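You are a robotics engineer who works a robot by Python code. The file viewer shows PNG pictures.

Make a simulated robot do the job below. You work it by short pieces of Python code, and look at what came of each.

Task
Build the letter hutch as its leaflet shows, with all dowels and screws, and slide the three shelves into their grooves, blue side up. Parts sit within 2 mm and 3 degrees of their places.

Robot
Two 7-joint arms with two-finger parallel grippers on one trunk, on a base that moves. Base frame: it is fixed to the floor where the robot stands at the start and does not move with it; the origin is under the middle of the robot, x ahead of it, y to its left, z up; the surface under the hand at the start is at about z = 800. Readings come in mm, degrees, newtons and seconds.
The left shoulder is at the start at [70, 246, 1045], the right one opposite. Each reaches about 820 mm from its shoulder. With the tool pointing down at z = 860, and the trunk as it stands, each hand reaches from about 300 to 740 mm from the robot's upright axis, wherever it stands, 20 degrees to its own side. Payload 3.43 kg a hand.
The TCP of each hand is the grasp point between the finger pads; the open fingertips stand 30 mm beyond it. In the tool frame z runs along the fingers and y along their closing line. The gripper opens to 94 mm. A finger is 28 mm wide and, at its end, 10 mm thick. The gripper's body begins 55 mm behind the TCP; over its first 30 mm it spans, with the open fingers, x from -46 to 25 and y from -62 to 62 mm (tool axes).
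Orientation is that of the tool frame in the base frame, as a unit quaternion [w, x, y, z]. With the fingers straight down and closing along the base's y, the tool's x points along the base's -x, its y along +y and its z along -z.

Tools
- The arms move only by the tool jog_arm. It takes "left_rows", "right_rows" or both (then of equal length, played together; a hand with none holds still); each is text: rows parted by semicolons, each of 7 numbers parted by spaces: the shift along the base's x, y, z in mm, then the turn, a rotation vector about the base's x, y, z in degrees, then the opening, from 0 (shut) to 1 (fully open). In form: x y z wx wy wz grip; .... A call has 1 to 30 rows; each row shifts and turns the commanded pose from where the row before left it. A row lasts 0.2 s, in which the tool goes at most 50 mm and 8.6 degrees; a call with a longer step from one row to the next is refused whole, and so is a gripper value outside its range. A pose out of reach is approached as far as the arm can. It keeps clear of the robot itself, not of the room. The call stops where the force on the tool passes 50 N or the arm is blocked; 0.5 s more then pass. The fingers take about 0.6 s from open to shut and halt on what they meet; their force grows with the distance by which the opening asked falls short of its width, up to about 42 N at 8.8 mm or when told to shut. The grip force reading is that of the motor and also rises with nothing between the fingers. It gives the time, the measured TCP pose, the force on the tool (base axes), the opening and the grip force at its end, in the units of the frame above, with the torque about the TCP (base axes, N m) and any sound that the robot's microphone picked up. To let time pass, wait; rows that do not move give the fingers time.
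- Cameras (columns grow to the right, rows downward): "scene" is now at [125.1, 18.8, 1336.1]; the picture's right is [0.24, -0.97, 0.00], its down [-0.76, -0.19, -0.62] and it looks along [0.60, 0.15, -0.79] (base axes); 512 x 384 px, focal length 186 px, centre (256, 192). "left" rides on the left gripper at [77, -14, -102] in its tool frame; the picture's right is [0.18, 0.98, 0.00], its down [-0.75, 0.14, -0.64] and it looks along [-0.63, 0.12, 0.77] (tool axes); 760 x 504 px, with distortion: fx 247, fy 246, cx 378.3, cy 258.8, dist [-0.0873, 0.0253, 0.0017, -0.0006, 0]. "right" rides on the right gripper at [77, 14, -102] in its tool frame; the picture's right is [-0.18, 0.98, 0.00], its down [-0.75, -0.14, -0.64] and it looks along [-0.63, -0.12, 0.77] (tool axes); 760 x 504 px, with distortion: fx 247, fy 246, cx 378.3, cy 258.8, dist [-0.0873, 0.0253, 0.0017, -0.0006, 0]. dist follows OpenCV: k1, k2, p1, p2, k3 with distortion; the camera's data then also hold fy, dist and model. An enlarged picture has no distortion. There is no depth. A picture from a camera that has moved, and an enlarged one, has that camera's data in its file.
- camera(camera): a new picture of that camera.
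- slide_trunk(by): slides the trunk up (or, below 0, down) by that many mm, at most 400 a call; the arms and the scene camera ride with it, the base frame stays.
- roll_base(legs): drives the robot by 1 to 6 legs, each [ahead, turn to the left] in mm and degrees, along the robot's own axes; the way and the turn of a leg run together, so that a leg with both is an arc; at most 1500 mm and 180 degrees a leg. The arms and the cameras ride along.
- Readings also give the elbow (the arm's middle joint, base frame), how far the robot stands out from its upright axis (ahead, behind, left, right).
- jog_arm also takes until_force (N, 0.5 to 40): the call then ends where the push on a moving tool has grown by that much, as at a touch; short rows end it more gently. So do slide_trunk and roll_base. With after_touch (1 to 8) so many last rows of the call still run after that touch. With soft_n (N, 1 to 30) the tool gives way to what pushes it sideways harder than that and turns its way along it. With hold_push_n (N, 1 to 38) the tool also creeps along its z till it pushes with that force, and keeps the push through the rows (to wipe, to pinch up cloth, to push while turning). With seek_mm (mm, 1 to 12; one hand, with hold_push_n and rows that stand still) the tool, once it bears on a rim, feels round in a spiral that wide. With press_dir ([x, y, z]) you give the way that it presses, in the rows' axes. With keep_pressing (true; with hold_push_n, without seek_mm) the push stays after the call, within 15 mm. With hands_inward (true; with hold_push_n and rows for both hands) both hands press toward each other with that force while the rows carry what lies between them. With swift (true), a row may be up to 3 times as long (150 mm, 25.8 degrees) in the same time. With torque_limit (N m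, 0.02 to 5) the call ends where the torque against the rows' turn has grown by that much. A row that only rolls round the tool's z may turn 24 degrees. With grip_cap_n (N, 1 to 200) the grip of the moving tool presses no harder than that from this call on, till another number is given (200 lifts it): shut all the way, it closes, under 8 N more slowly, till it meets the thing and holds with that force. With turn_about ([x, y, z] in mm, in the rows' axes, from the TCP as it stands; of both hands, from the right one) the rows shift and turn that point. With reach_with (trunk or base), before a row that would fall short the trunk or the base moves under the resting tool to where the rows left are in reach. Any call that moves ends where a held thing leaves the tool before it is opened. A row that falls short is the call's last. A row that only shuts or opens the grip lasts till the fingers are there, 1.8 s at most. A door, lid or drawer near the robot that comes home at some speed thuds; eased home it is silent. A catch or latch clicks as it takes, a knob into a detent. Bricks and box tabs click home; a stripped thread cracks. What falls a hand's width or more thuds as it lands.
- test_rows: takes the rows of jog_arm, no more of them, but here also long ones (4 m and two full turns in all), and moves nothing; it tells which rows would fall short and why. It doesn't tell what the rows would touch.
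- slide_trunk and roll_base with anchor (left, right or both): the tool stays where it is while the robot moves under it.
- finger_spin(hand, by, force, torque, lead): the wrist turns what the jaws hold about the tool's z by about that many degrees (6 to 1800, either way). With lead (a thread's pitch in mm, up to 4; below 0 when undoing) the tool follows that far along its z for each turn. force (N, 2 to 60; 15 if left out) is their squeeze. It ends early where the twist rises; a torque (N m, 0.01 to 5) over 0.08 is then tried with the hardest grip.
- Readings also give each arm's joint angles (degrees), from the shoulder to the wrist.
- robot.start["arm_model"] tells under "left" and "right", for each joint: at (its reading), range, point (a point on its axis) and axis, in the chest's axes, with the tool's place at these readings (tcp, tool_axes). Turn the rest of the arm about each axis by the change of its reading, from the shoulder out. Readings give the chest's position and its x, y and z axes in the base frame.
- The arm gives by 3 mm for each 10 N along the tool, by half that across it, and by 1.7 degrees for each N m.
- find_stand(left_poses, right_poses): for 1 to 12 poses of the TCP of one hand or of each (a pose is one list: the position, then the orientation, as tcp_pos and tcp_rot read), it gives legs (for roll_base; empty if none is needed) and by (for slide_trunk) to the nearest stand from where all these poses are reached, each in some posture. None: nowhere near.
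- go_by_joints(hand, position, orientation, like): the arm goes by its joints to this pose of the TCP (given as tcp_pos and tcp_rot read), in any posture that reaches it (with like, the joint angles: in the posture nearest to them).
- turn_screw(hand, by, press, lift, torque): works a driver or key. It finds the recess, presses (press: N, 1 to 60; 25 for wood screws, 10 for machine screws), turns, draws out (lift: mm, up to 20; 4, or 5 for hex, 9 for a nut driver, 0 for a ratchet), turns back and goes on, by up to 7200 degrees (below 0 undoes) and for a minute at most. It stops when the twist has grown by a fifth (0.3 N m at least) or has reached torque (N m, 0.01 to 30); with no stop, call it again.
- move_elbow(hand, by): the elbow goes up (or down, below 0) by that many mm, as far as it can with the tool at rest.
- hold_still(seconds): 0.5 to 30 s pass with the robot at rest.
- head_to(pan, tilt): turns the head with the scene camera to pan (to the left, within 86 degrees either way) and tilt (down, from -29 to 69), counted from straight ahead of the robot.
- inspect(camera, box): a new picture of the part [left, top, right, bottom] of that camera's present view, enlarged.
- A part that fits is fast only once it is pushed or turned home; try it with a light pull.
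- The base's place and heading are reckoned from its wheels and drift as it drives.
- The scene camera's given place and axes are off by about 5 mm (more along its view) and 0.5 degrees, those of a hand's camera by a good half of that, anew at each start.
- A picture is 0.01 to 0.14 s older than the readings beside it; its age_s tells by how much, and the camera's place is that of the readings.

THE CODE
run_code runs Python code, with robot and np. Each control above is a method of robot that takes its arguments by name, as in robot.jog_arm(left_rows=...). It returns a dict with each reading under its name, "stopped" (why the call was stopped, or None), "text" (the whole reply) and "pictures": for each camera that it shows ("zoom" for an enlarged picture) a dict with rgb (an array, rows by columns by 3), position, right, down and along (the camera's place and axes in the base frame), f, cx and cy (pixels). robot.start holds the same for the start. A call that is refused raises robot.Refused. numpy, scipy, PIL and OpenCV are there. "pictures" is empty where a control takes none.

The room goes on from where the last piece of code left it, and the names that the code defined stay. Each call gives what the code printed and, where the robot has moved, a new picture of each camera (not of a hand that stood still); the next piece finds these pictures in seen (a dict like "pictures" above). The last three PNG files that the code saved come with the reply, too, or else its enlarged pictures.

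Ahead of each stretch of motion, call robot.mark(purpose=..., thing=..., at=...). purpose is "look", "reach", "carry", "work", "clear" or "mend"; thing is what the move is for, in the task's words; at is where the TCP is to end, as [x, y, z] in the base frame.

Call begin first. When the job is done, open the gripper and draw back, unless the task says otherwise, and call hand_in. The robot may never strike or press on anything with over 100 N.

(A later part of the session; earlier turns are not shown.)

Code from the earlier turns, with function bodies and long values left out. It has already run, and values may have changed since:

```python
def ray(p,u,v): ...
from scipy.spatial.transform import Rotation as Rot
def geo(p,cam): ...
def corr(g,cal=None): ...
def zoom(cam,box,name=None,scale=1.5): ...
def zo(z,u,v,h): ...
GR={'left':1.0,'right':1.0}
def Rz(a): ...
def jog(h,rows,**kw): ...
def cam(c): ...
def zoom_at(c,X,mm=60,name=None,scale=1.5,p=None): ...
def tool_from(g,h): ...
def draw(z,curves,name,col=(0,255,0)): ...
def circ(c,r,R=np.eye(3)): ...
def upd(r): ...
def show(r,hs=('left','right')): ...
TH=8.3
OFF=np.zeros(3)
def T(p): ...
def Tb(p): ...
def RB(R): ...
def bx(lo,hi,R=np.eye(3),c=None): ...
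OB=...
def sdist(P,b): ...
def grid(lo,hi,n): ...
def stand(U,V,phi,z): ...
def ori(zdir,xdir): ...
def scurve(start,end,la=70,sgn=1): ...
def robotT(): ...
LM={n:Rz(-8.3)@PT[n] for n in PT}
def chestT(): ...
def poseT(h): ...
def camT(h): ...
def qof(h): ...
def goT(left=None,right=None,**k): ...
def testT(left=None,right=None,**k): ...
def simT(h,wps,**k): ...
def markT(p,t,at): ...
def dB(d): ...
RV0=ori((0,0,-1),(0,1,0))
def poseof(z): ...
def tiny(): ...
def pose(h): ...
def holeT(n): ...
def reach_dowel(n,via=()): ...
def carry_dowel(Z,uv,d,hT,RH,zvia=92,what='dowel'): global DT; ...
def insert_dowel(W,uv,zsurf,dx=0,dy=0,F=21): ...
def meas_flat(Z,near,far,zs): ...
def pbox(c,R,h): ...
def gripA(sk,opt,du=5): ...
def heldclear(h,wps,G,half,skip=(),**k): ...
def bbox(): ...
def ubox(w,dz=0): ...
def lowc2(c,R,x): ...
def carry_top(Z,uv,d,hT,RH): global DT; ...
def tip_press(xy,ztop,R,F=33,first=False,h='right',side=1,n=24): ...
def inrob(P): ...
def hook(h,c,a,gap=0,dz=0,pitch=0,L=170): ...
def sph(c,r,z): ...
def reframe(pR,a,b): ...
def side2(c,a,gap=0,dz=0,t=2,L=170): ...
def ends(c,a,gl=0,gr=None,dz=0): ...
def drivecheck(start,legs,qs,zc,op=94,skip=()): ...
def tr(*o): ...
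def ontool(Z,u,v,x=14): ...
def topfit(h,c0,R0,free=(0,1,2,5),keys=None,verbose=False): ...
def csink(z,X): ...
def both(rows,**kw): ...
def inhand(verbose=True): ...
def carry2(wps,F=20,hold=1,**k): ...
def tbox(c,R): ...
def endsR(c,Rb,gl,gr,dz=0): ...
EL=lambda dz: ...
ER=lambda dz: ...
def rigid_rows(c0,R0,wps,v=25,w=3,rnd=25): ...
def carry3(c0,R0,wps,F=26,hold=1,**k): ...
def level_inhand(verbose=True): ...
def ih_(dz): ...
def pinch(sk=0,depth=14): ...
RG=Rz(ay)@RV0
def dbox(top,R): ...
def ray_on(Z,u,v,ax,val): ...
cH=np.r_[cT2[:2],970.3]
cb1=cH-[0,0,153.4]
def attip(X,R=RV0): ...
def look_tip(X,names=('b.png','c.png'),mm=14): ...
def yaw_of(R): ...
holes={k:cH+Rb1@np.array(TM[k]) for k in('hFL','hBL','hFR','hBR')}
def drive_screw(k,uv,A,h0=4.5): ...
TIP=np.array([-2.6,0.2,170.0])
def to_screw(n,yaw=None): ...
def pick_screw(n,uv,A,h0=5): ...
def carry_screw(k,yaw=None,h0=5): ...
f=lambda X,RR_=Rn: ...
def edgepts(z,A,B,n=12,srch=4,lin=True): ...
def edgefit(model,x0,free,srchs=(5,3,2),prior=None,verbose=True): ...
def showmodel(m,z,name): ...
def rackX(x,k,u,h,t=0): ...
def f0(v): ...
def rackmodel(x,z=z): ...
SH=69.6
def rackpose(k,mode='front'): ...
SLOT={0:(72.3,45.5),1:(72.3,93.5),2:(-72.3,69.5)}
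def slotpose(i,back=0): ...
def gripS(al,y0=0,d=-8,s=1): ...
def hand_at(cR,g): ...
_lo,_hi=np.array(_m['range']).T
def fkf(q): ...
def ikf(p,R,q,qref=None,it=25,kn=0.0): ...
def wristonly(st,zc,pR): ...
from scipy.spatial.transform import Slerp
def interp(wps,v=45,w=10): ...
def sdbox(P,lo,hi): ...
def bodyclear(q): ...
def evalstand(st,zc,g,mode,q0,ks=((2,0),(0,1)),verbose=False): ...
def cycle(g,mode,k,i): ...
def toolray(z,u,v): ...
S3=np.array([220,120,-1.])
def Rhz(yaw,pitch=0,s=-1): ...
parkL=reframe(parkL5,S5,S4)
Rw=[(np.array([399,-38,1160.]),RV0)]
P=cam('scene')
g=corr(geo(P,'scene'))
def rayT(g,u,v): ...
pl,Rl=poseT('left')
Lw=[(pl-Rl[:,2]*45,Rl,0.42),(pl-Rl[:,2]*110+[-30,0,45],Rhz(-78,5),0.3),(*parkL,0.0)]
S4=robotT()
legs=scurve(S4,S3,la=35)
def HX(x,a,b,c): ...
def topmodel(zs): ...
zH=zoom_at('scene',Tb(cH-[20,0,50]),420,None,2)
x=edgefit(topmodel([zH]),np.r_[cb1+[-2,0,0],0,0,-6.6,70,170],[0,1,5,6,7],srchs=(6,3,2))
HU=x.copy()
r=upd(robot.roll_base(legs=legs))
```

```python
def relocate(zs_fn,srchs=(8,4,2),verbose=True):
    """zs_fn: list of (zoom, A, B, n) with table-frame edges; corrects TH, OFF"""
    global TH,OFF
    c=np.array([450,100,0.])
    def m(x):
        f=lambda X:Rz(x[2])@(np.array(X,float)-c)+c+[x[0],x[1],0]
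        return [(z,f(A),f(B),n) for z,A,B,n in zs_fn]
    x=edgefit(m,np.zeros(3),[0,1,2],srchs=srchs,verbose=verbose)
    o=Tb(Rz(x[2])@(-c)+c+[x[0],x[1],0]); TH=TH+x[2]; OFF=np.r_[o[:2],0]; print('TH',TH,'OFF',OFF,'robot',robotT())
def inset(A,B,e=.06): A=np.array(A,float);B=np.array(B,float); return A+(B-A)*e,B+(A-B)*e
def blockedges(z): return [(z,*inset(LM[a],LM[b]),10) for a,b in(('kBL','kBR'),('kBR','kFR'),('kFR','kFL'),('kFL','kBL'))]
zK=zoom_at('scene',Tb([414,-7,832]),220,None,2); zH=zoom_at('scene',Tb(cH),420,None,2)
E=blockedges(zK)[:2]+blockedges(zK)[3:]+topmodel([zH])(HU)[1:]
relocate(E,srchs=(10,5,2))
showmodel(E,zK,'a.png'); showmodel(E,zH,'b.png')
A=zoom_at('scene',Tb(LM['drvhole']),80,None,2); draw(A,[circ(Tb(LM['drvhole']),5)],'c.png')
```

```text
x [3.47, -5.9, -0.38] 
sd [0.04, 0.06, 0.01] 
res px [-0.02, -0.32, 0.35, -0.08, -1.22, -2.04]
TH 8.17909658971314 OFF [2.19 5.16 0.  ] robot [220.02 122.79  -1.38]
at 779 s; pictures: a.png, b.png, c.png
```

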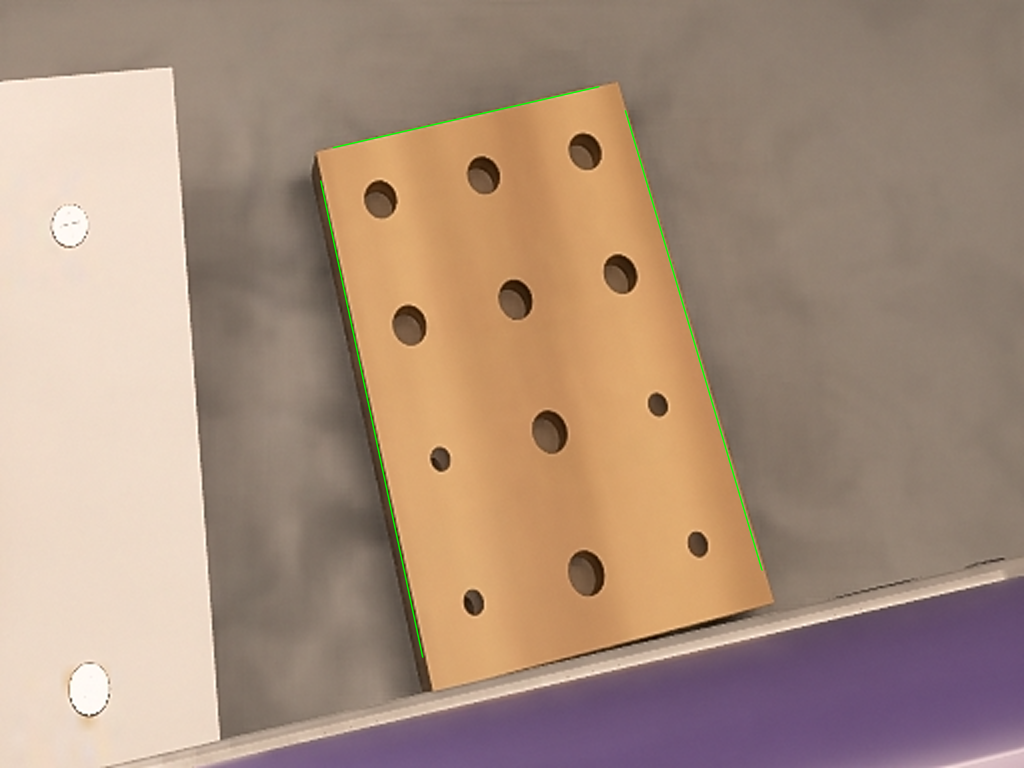

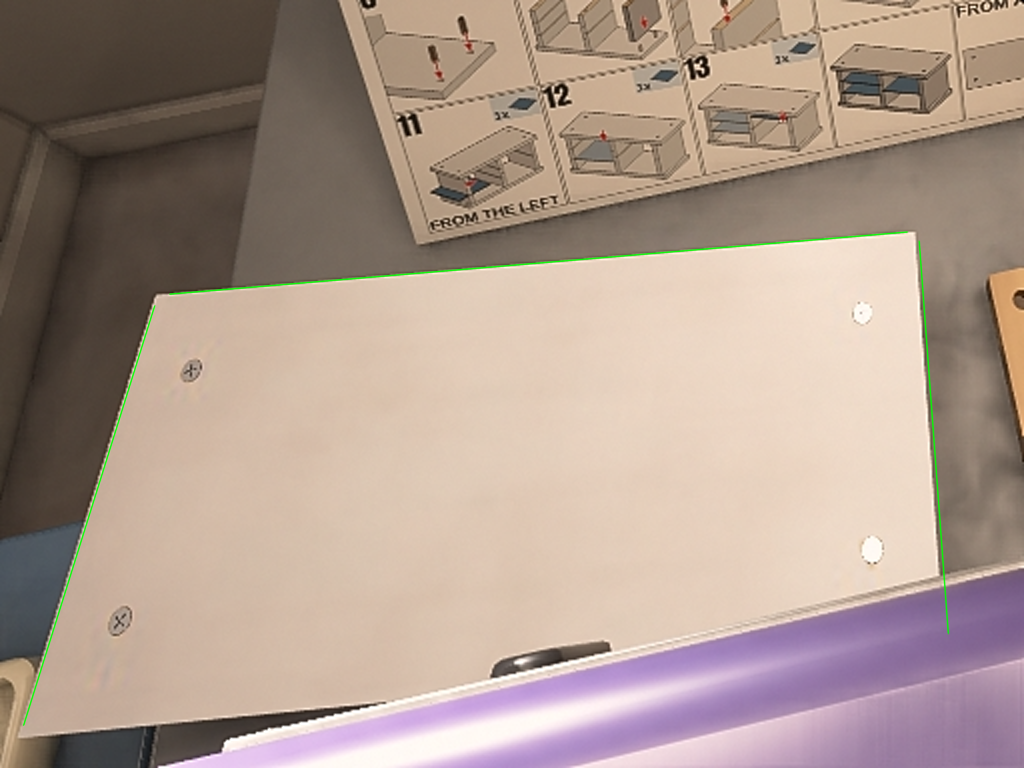

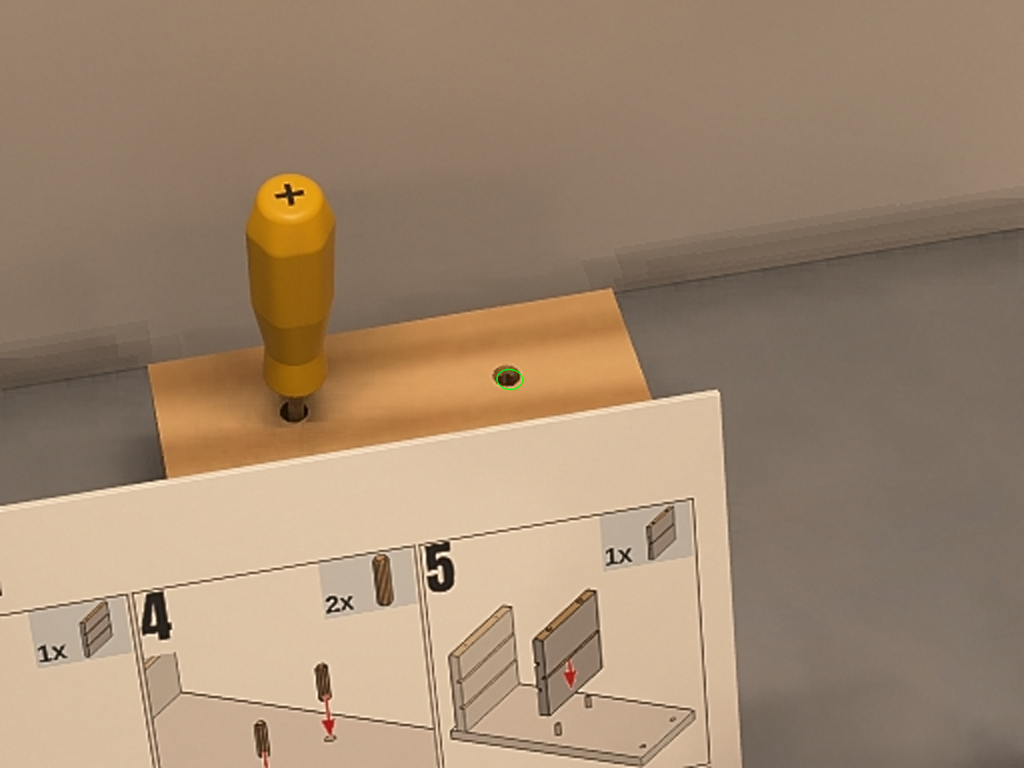

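```python
hole=LM['drvhole']+[0.5,0.5,0]
p,R=poseT('right'); print(p,yaw_of(R))
wps=[(np.array([690,-158,1150.]),Rz(-10)@RV0),(np.array([800,-140,1115.]),RG),attip(hole+[0,-15,28],RG),attip(hole+[0,0,7],RG)]
q,_=simT('right',wps,op=46,skip=('red','holder'))
print(heldclear('right',wps,(np.array([0,0,85.]),np.eye(3)),(22,22,85),skip=('red','holder'))[::2])
markT('carry','screwdriver',hole+[1,0.6,103.1])
r=goT(right=wps,v=35,rnd=15,hold=1)
A,B=look_tip(hole)
```

```text
[ 565.72 -190.6  1161.16] -18.71157433392973
0 [ 577. -188. 1160.] [130  83  66 132  62 122 -67] e0.0 sw90 [(176, 'fing', 'leaflet'), (196, 'cam', 'leaflet'), (202, 'body', 'leaflet')]
3 [ 682. -161. 1150.] [120  62  68 110  69 110 -71] e0.0 sw81 [(117, 'fing', 'leaflet'), (158, 'body', 'leaflet'), (170, 'cam', 'leaflet')]
6 [ 787. -141. 1119.] [110  44  69  84  73 102 -86] e0.0 sw75 [(89, 'fing', 'leaflet'), (119, 'body', 'wall'), (121, 'body', 'leaflet')]
9 [ 861.  -71. 1077.] [100  22  71  56  76  99 -91] e0.0 sw72 [(45, 'body', 'wall'), (55, 'fore', 'wall'), (55, 'wrist', 'wall')]
11 [ 873.  -42. 1049.] [ 96  15  71  48  76  98 -91] e0.0 sw72 [(33, 'body', 'wall'), (43, 'fore', 'wall'), (43, 'wrist', 'wall')]
worst ((33, 'body', 'wall'), 10)
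[(42, 'rack', 0), (37, 'rack', 2), (38, 'rack', 4), (68, 'rack', 6), (93, 'yellow', 8), (46, 'yellow', 10)]
t 781.9 stopped: None
  right [ 875.4   91.6 1051.1] z [0.0, -0.006, -1.0] y [0.988, 0.152, -0.0] F [0.2, 0.4, -2.6]  T [0.01, 0.01, 0.0] open 46.2 gf 42.3 q [98, 15, 68, 49, 79, 96, -90] elb [595, -89, 1288]
   {'stops so far': '1, the hardest at 86 N'}
tip-target [1.77 1.34 7.47]
at 782 s; pictures: scene, right, b.png, c.png
```

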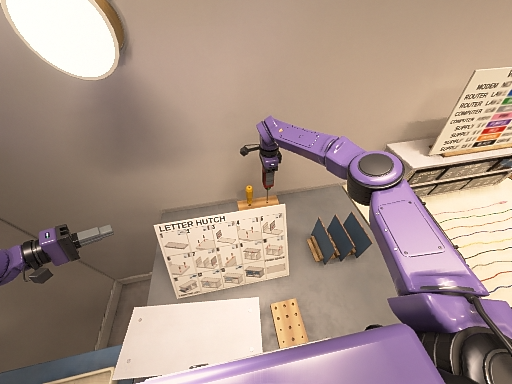

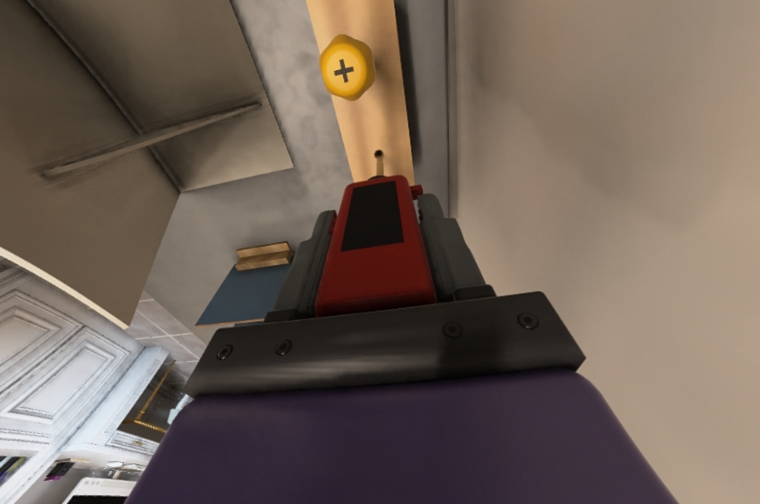

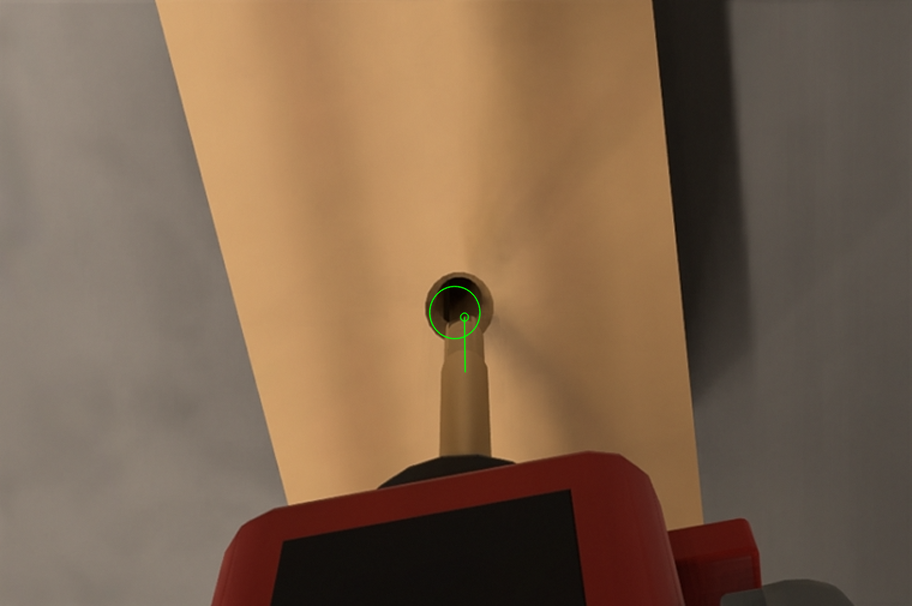

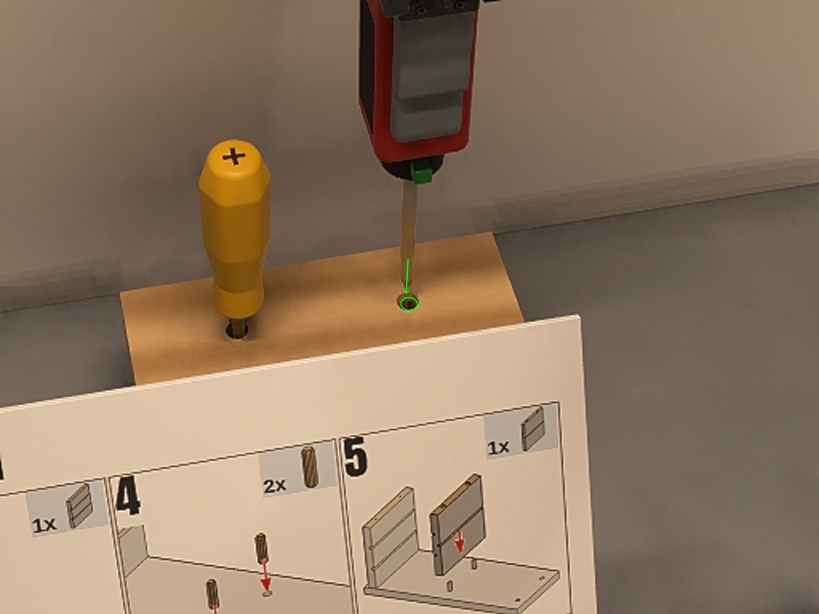

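```python
p,R=poseof(A); H=T(zo(A,460,305,872)); t=p+R@TIP; e=H-t; print(H,e)
d=dB([e[0],e[1],0])
rows=[[d[0],d[1],-2,0,0,0,0]]+[[0,0,-4,0,0,0,0]]*2+[[0,0,-5,0,0,0,0]]*11+[[0,0,-2,0,0,0,0]]*8
r=jog('right',rows,until_force=5)
p,R=camT('right'); print(p,p+R@TIP-H)
B=zoom_at('scene',Tb(H+[0,0,40]),120,'c.png',1.6)
```

```text
[874.   -43.67 872.  ] [-0.76 -0.31 -7.47]
t 786.6 stopped: stopped in row 21 (right hand): the force on the tool changed by as much as was asked; the commanded pose now lies on the row's line, as far along as the tool got
  right [873.6  88.4 975.9] z [-0.003, -0.003, -1.0] y [0.988, 0.152, -0.003] F [0.6, 0.2, -3.6]  T [0.03, -0.14, 0.02] open 46.2 gf 42.4 q [90, 13, 68, 45, 79, 89, -88] elb [595, -83, 1249]
   {'stops so far': '1, the hardest at 86 N'}
[874.98 -41.81 975.98] [  0.75  -0.83 -66.02]
at 787 s; pictures: scene, right, c.png
```

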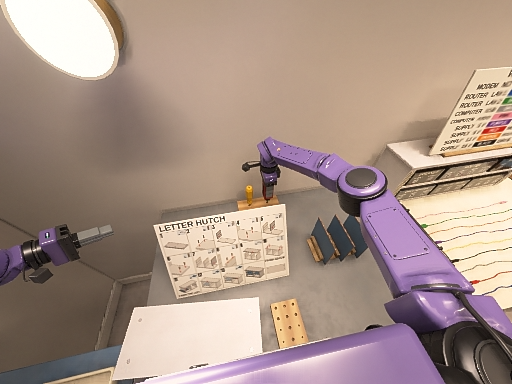

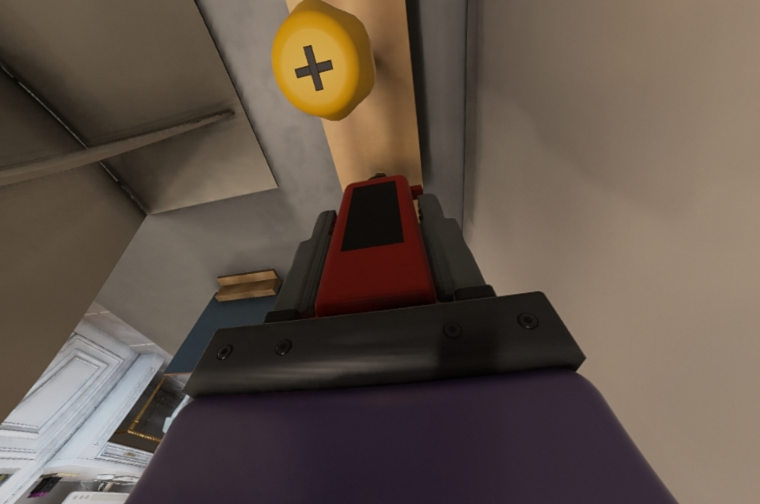

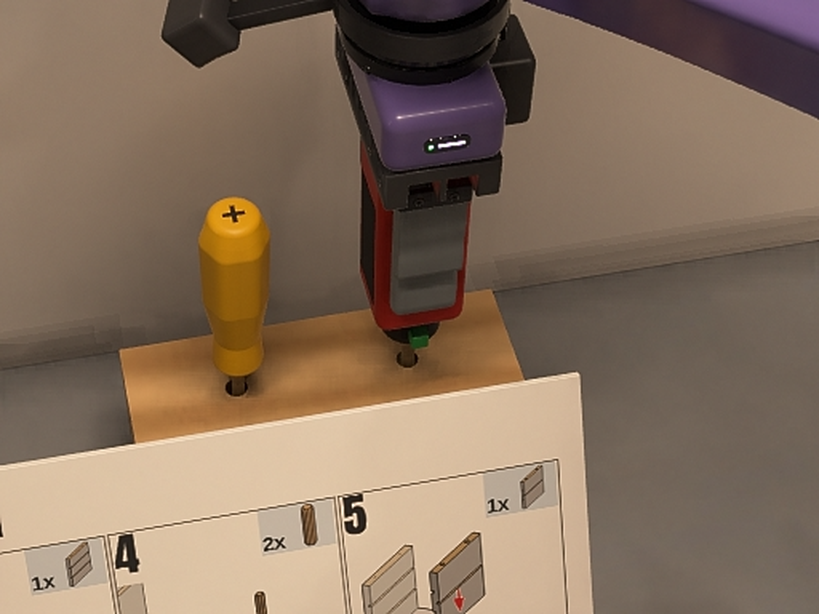

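```python
P=cam('right'); g=corr(geo(P,'right')); pc,Rc=tool_from(P,'right')
def rayfrom(u,v,p,R):
    r=ray(g,u,v); d=np.array(r[1] if isinstance(r,tuple) else r).ravel(); return p+R@Rc.T@(g['position']-pc),R@Rc.T@d
for p_,R_,uvs in ((np.array([565.7,-190.6,1161.2]),Rz(-18.7)@RV0,((160,303),(205,328),(100,265),(150,290),(0,235))),(np.array([399,-38,1160.5]),RV0,((90,240),(150,295),(190,330),(0,275)))):
    for uv in uvs:
        o,d=rayfrom(*uv,p_,R_); print(uv,(o-d*o[2]/d[2]).round())
AL=35; GS=gripS(AL,-25,-14)
S5=np.array([-240,45,10.]); S3n=robotT()
pk=hand_at(rackpose(0),GS); print(pk[0])
trav5=(np.array([400,-235,1085.]),Rz(-0)@ori((np.cos(np.radians(50)),0,-np.sin(np.radians(50))),(-1,0,0)))
trav=reframe(trav5,S5,S3n); print(trav[0])
p,R=poseT('right')
Rmid=Slerp([0,1],Rot.from_matrix([R,trav[1]]))(.25).as_matrix()
Rw=[(p+[0,0,98],R,0.75),(p+[-15,-90,118],Rmid,0.6),(*trav,0.35)]
GR0=GR['right']; GR['right']=0.75
qr,_=simT('right',Rw,op=70,skip=('red',),every=2); print(testT(right=Rw)); GR['right']=GR0
legs=scurve(S3n,S5,la=110,sgn=-1); print(legs); drivecheck(S3n,legs,{'left':qof('left'),'right':qr},chestT()[0][2],op=40)
tiny()
```

```text
(160, 303) [-1750.  -565.     0.]
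(205, 328) [-1718.  -986.     0.]
(100, 265) [-1721.   -89.     0.]
(150, 290) [-1661.  -431.     0.]
(0, 235) [-1943.   339.     0.]
(90, 240) [-1653.  -473.     0.]
(150, 295) [-1681. -1031.     0.]
(190, 330) [-1681. -1530.     0.]
(0, 275) [-2578.  -624.     0.]
[ 553.61 -212.65  901.6 ]
[ 792.19 -277.98 1085.  ]
0 [875. -42. 988.] [ 90  12  68  43  80  91 -90] e0.0 sw70 [(31, 'body', 'wall'), (41, 'fore', 'wall'), (41, 'wrist', 'wall')]
2 [ 875.  -44. 1060.] [ 98  14  68  47  80  98 -92] e0.0 sw69 [(31, 'body', 'wall'), (41, 'fore', 'wall'), (41, 'wrist', 'wall')]
4 [ 866.  -93. 1085.] [104  24  65  60  76  95 -98] e0.0 sw67 [(40, 'body', 'wall'), (50, 'fing', 'wall'), (59, 'wrist', 'wall')]
6 [ 854. -143. 1093.] [ 109   34   62   73   71   90 -105] e0.0 sw67 [(57, 'body', 'wall'), (62, 'fing', 'wall'), (85, 'wrist', 'wall')]
8 [ 839. -176. 1091.] [ 112   42   59   85   64   83 -110] e0.0 sw68 [(80, 'fing', 'wall'), (82, 'body', 'wall'), (89, 'cam', 'leaflet')]
10 [ 824. -209. 1089.] [ 116   51   56   95   57   76 -116] e0.0 sw69 [(82, 'cam', 'leaflet'), (101, 'fing', 'wall'), (111, 'body', 'wall')]
12 [ 809. -242. 1087.] [ 119   61   53  103   50   69 -124] e0.0 sw72 [(100, 'cam', 'leaflet'), (123, 'fing', 'wall'), (140, 'fing', 'rack')]
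14 [ 795. -273. 1085.] [ 121   71   50  109   45   61 -136] e0.0 sw77 [(138, 'fing', 'rack'), (142, 'cam', 'rack'), (147, 'fing', 'wall')]
15 [ 792. -278. 1085.] [ 121   73   50  109   45   60 -138] e0.0 sw77 [(138, 'fing', 'rack'), (140, 'cam', 'rack'), (151, 'fing', 'wall')]
worst ((31, 'body', 'wall'), 0)
every row is in reach
[[-110.0, 12.6], [-247.3, 0.0], [-110.0, -1.2]]
((58, 'body', 'leaflet', 'right'), 116, [99.0, 111.0, 11.0]) 42
at 787 s; pictures: scene, t.png
```

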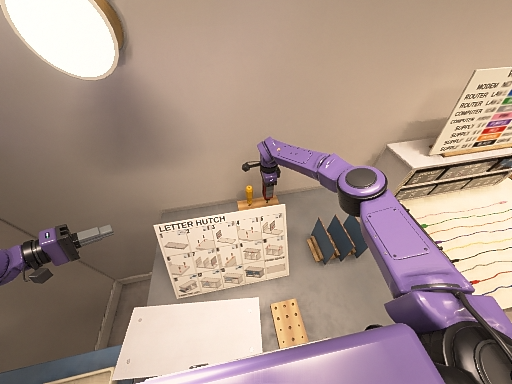

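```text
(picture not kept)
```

```python
markT('clear','screwdriver',trav[0])
jog('right',[[0,0,-0.7,0,0,0,0.0],[0,0,0,0,0,0,0.6],[0,0,0,0,0,0,0.75]])
p,R=poseT('right'); Rw=[(p+[0,0,98],R,0.75),(p+[-15,-90,118],Rmid,0.6),(*trav,0.35)]
r=goT(right=Rw,v=38,rnd=15)
B=zoom_at('scene',Tb(H+[0,0,60]),160,'c.png',1.4)
```

```text
t 788.4 stopped: None
  right [873.6  87.9 978.1] z [0.002, -0.001, -1.0] y [0.988, 0.152, 0.001] F [-0.2, 0.7, 0.7] [0.09, -0.16, 0.03] T [-0.01, 0.0, 0.01] open 69.8 gf 0.1 q [90, 14, 68, 45, 79, 89, -88] elb [597, -85, 1251]
   {'stops so far': '1, the hardest at 86 N'}
t 791.9 stopped: None
  right [ 825.7 -157.3 1083.2] z [0.644, -0.037, -0.764] y [0.053, 0.999, -0.004] F [-0.9, 0.3, 0.1]  T [0.02, 0.01, 0.0] open 33.3 gf 0.1 q [124, 74, 46, 110, 44, 60, -137] elb [434, -335, 1303]
   {'stops so far': '1, the hardest at 86 N'}
at 792 s; pictures: scene, right, c.png
```

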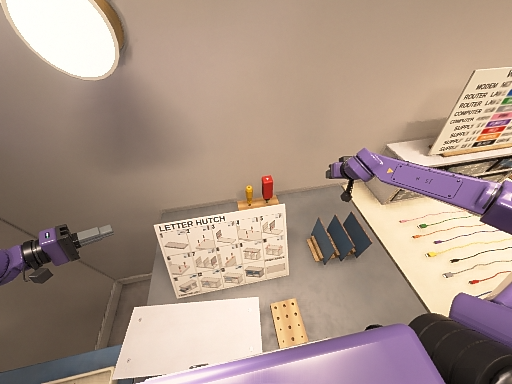

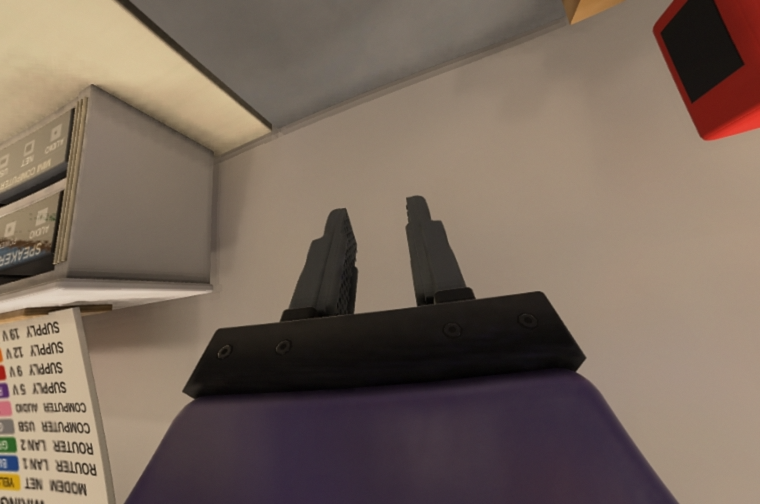

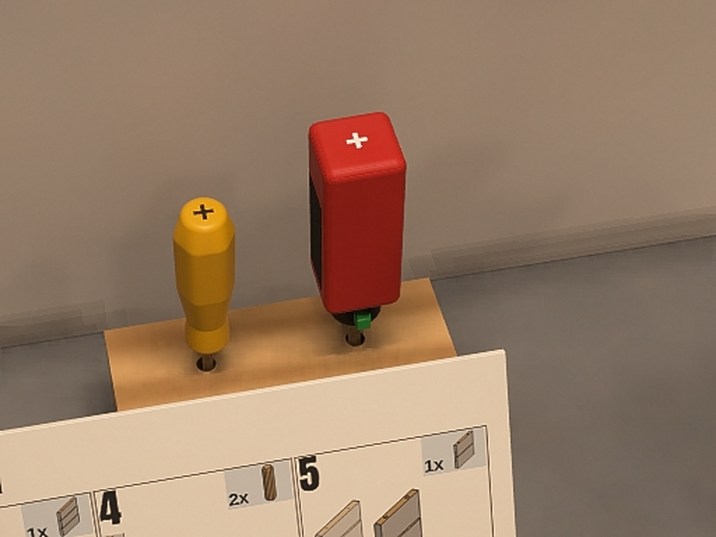

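```python
cb1=HU[:3].copy(); Rb1=Rz(HU[5]); yb=HU[5]; cH=cb1+[0,0,153.4]
for k in ('B','D','A','T','base'): OB.pop(k,None)
OB['hutch']=(cb1+[0,0,69.25],np.array([70,170,84.]),Rb1)
OB['block']=bx((353,-53,802),(476,39,832))
def shelfwps(k,i,g=None):
    g=g or GS; pk=hand_at(rackpose(k),g); s0=hand_at(slotpose(i,146),g); Rh=s0[1]
    sl=Slerp([0,1],Rot.from_matrix([pk[1],Rh])); hx=lambda a,b,z:np.r_[(cb1+Rb1@[a,b,0])[:2],z]
    y=SLOT[i][0]+g[0][1]; z=s0[0][2]
    w=[(pk[0]+[-8,0,30],pk[1]),(np.array([430,pk[0][1]+25,935]),sl(.3).as_matrix()),(np.array([265,-90,915]),sl(.85).as_matrix()),(hx(-252,-215,(z+900)/2),Rh)]
    if y>0: w+=[(hx(-250,y-45,z),Rh)]
    else: w+=[(hx(-247,y-30,z),Rh)]
    return pk,w+[s0]
def longtest(h,poses,st,zc):
    cur=robotT(); dz=chestT()[0][2]-zc; p,R=pose(h); rows=[]
    for pR in poses:
        a,b=reframe(pR[:2],st,cur); a=Tb(a+[0,0,dz]); b=RB(b)
        rows.append(' '.join('%.2f'%v for v in np.r_[a-p,np.degrees(Rot.from_matrix(b@R.T).as_rotvec()),0.3])); p,R=a,b
    return robot.test_rows(**{h+'_rows':';'.join(rows)})['text']
def simcycle(k,i,st,zc,q,verbose=False):
    c,A=stand(*st,zc); pk,w=shelfwps(k,i); pre=(pk[0]-pk[1][:,2]*45,pk[1]); s1=hand_at(slotpose(i,0),GS)
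    p,R=fkf(q)[:2]; W=[(A@p+c,A@R),pre,pk]+w+[s1]; ps=interp(W,v=30,w=8); Q=[];cl=[];hc=[]
    sp=grid((-SH,-SH,-2),(SH,SH,2),(8,8,2)); Gi=GS[1].T
    for p,R in ps:
        q,e=ikf(A.T@(p-c),A.T@R,q,it=10); Q.append(np.r_[q,e,bodyclear(q)])
    Q=np.array(Q)
    if verbose: print(np.c_[np.array([p for p,R in ps]),Q][::2].round().astype(int))
    for p,R in interp(w,v=15,w=5):
        P=p+((sp-GS[0])@GS[1])@R.T; hc.append(min((round(float(sdist(P,OB[n]).min())),n) for n in('hutch','block','leaflet','table')))
    print(st,zc,k,i,'e',Q[:,7].max().round(1),'lim',np.minimum(Q[:,:7]-_lo,_hi-Q[:,:7]).min(0).round(),'q4',Q[:,3].min().round(),'q6',np.abs(Q[:,5]).min().round(),'body',Q[:,8].min().round(),'held',min(hc[:-2]))
    return W
for st,zc in (((-240,45,10),1160),((-270,45,10),1140),((-260,60,5),1160),((-280,30,15),1170)):
    for k,i in ((0,0),(1,1),(2,2)):
        W=simcycle(k,i,st,zc,np.array(qof('right'),float)); print('    ',longtest('right',W[1:],np.array(st,float),zc)[:300])
tiny()
```

```text
(-240, 45, 10) 1160 0 0 e 0.0 lim [46. 14. 59. 12. 75. 72. 35.] q4 50.0 q6 29.0 body 63.0 held (-8, 'hutch')
     every row is in reach
(-240, 45, 10) 1160 1 1 e 0.1 lim [46. 17. 56. 11. 78. 69. 35.] q4 61.0 q6 20.0 body 49.0 held (-8, 'hutch')
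     every row is in reach
(-240, 45, 10) 1160 2 2 e 0.2 lim [46. 42. 73. 11. 77. 61. 35.] q4 59.0 q6 9.0 body 58.0 held (-8, 'hutch')
     every row is in reach
(-270, 45, 10) 1140 0 0 e 0.1 lim [46. 13. 54. 13. 82. 78. 35.] q4 46.0 q6 26.0 body 68.0 held (-8, 'hutch')
     every row is in reach
(-270, 45, 10) 1140 1 1 e 0.2 lim [46. 17. 51. 11. 84. 76. 35.] q4 56.0 q6 18.0 body 58.0 held (-8, 'hutch')
     every row is in reach
(-270, 45, 10) 1140 2 2 e 0.2 lim [46. 45. 60. 12. 67. 74.  3.] q4 47.0 q6 10.0 body 64.0 held (-8, 'hutch')
     every row is in reach
(-260, 60, 5) 1160 0 0 e 0.2 lim [46.  6. 41. 17. 79. 97. 35.] q4 38.0 q6 22.0 body 54.0 held (-8, 'hutch')
     every row is in reach
(-260, 60, 5) 1160 1 1 e 0.2 lim [ 46.   9.  29.  15.  83. 101.  33.] q4 47.0 q6 14.0 body 51.0 held (-8, 'hutch')
     every row is in reach
(-260, 60, 5) 1160 2 2 e 48.0 lim [ 46.  27.   0.  16.  67. 104.   0.] q4 36.0 q6 9.0 body 49.0 held (-8, 'hutch')
     every row is in reach
(-280, 30, 15) 1170 0 0 e 0.1 lim [46. 12. 59. 17. 78. 72. 35.] q4 38.0 q6 25.0 body 84.0 held (-8, 'hutch')
     every row is in reach
(-280, 30, 15) 1170 1 1 e 0.2 lim [46. 19. 56. 15. 80. 70. 35.] q4 52.0 q6 16.0 body 74.0 held (-8, 'hutch')
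     every row is in reach
(-280, 30, 15) 1170 2 2 e 0.2 lim [46. 44. 72. 16. 64. 63. 13.] q4 49.0 q6 7.0 body 82.0 held (-8, 'hutch')
     every row is in reach
at 792 s; pictures: scene, t.png
```

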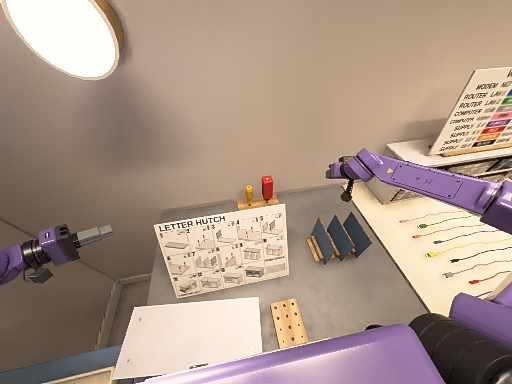

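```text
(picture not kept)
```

```python
S3n=robotT(); legs=scurve(S3n,S5,la=110,sgn=-1); print(legs); drivecheck(S3n,legs,{'left':qof('left'),'right':qof('right')},chestT()[0][2],op=40)
markT('reach','shelf',hand_at(rackpose(0),GS)[0])
r=upd(robot.roll_base(legs=legs)); print(r['stopped'],robotT(),poseT('right')[0],poseT('left')[0])
if not r['stopped']:
    r=upd(robot.slide_trunk(by=float(1160-chestT()[0][2]))); show(r)
```

```text
[[-110.0, 12.6], [-247.3, 0.0], [-110.0, -1.2]]
((61, 'body', 'leaflet', 'right'), 116, [99.0, 111.0, 11.0]) 42
None [-247.2    33.75   10.62] [ 393.38 -237.98 1083.38] [ 138.99  499.44 1084.85]
t 798.0 stopped: None
  left [ 67.9 518.9 985.7] z [0.721, -0.62, -0.31] y [-0.233, 0.205, -0.951] F [1.2, 0.6, 0.5]  T [0.02, 0.0, -0.03] open 0.0 gf 29.0 q [132, 105, 38, 103, -11, -64, 19] elb [-376, 523, 1105]
  right [ 424.4 -175.6  983.5] z [0.637, 0.095, -0.765] y [-0.148, 0.989, -0.001] F [0.0, -0.5, -0.1]  T [0.0, 0.01, 0.02] open 33.3 gf 0.1 q [125, 74, 46, 110, 45, 60, -137] elb [77, -429, 1200]
   {'stops so far': '1, the hardest at 86 N'}
at 798 s; pictures: scene, right, left
```

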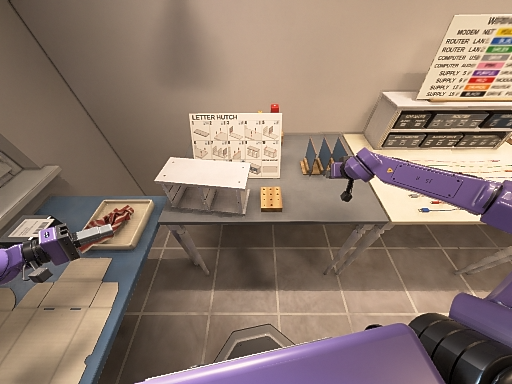

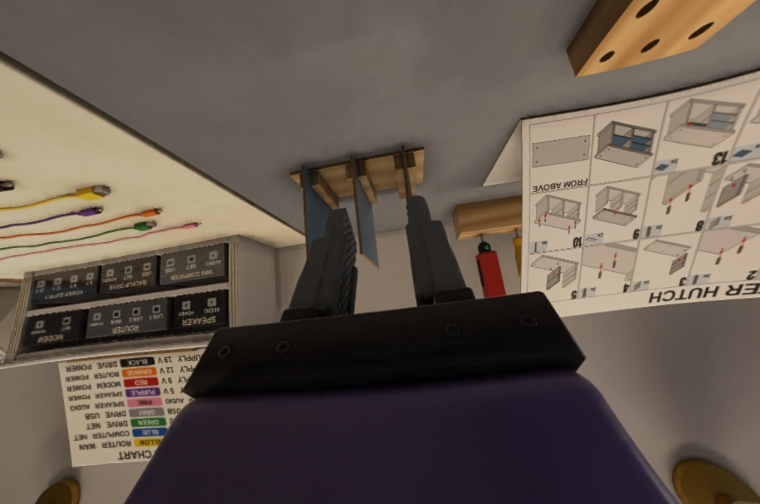

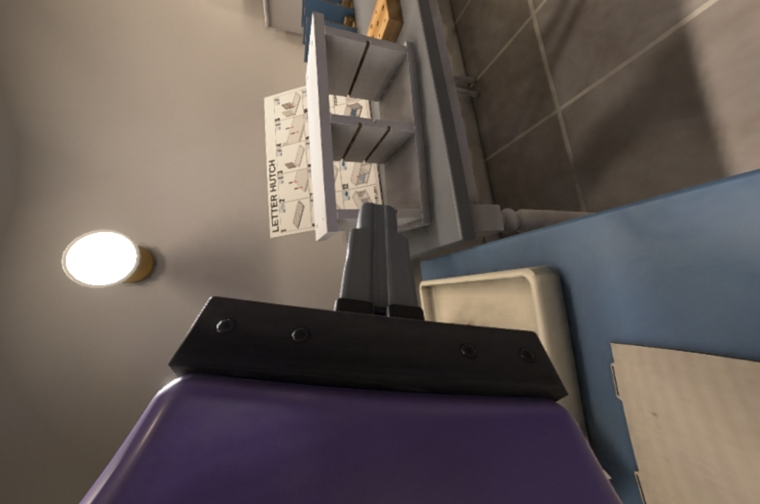

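```python
zK=zoom_at('scene',Tb([414,-7,832]),220,None,2); zH=zoom_at('scene',Tb(cH-[30,0,70]),420,None,2)
E=blockedges(zK)+topmodel([zH])(np.r_[HU[:6],70,170])
showmodel(E,zK,'a.png'); showmodel(E,zH,'b.png')
zL=zoom_at('left',Tb(cb1+Rb1@[-50,0,70]),200,'c.png',1.3)
```

```text
at 798 s; pictures: a.png, b.png, c.png
```

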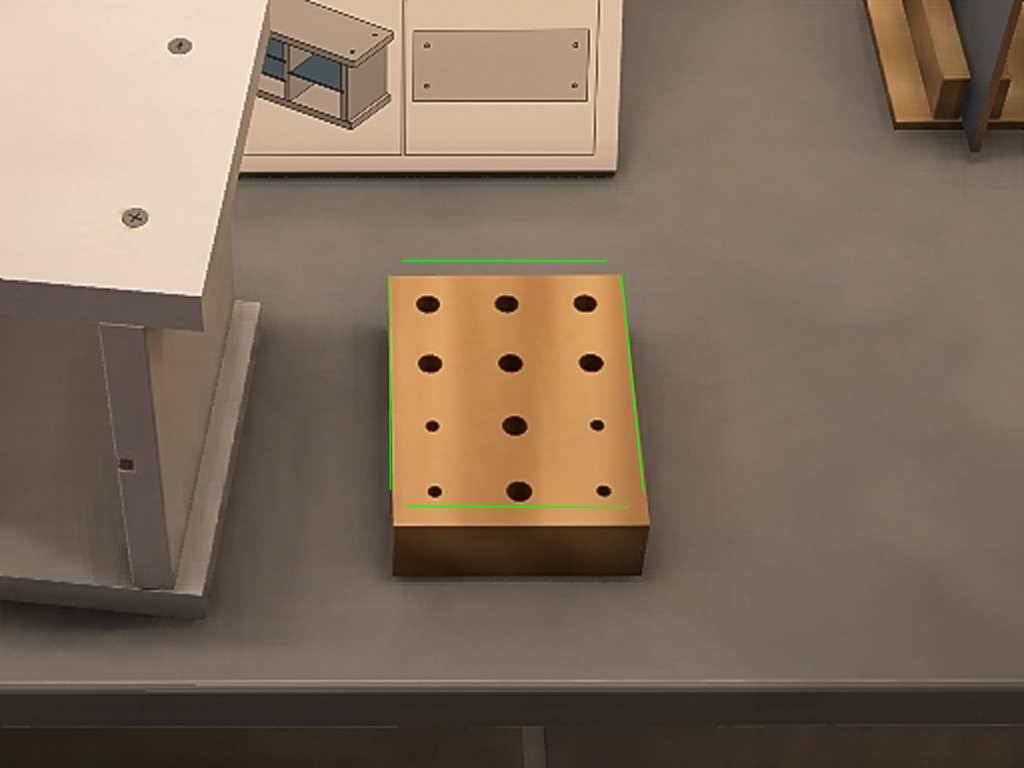

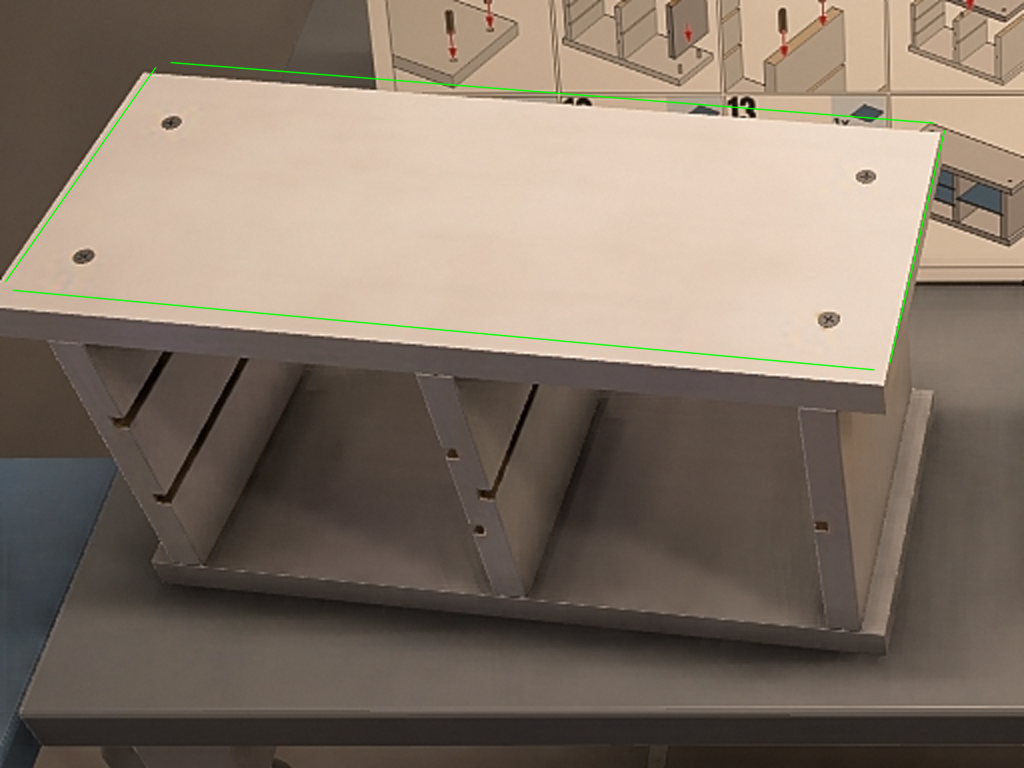

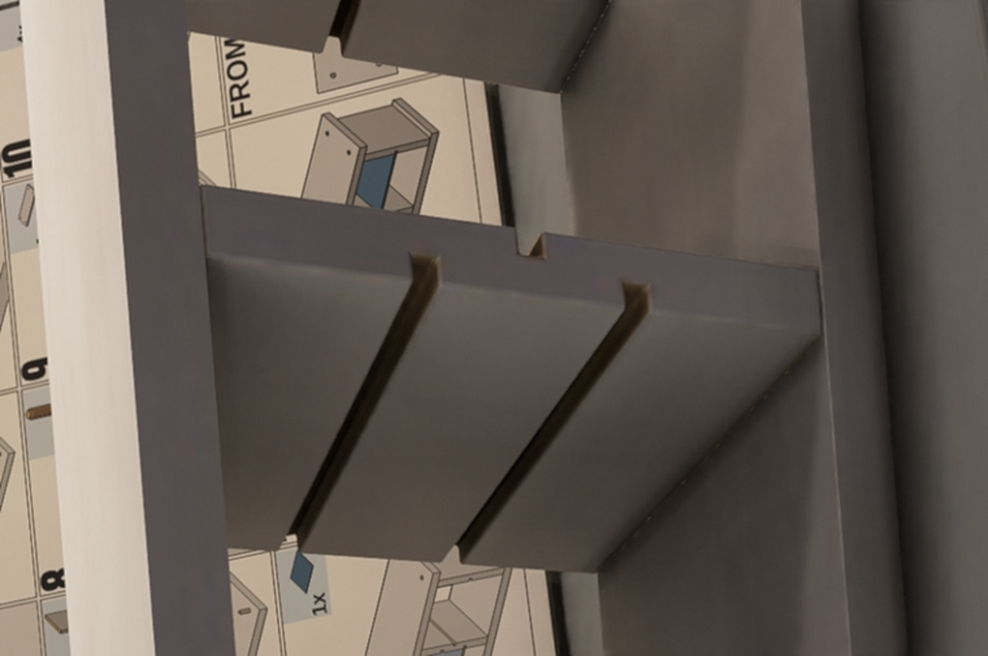

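```python
OFF=Tb([-8,0,0])*[1,1,0]
relocate(E,srchs=(4,3,2))
showmodel(E,zH,'c.png')
zG=zoom_at('left',Tb(cb1+Rb1@[-70,3,58]),20,'a.png',1.5)
zG2=zoom_at('left',Tb(cb1+Rb1@[-70,-138,69]),20,'b.png',1.5)
```

```text
x [0.06, 0.07, 0.0] 
sd [0.07, 0.1, 0.03] 
res px [0.02, -0.68, -0.56, 0.45, -0.37, 0.9, -1.75, -1.73]
TH 8.180219095557876 OFF [-5.67  4.09  0.  ] robot [-239.27   33.69   10.62]
at 798 s; pictures: c.png, a.png, b.png
```

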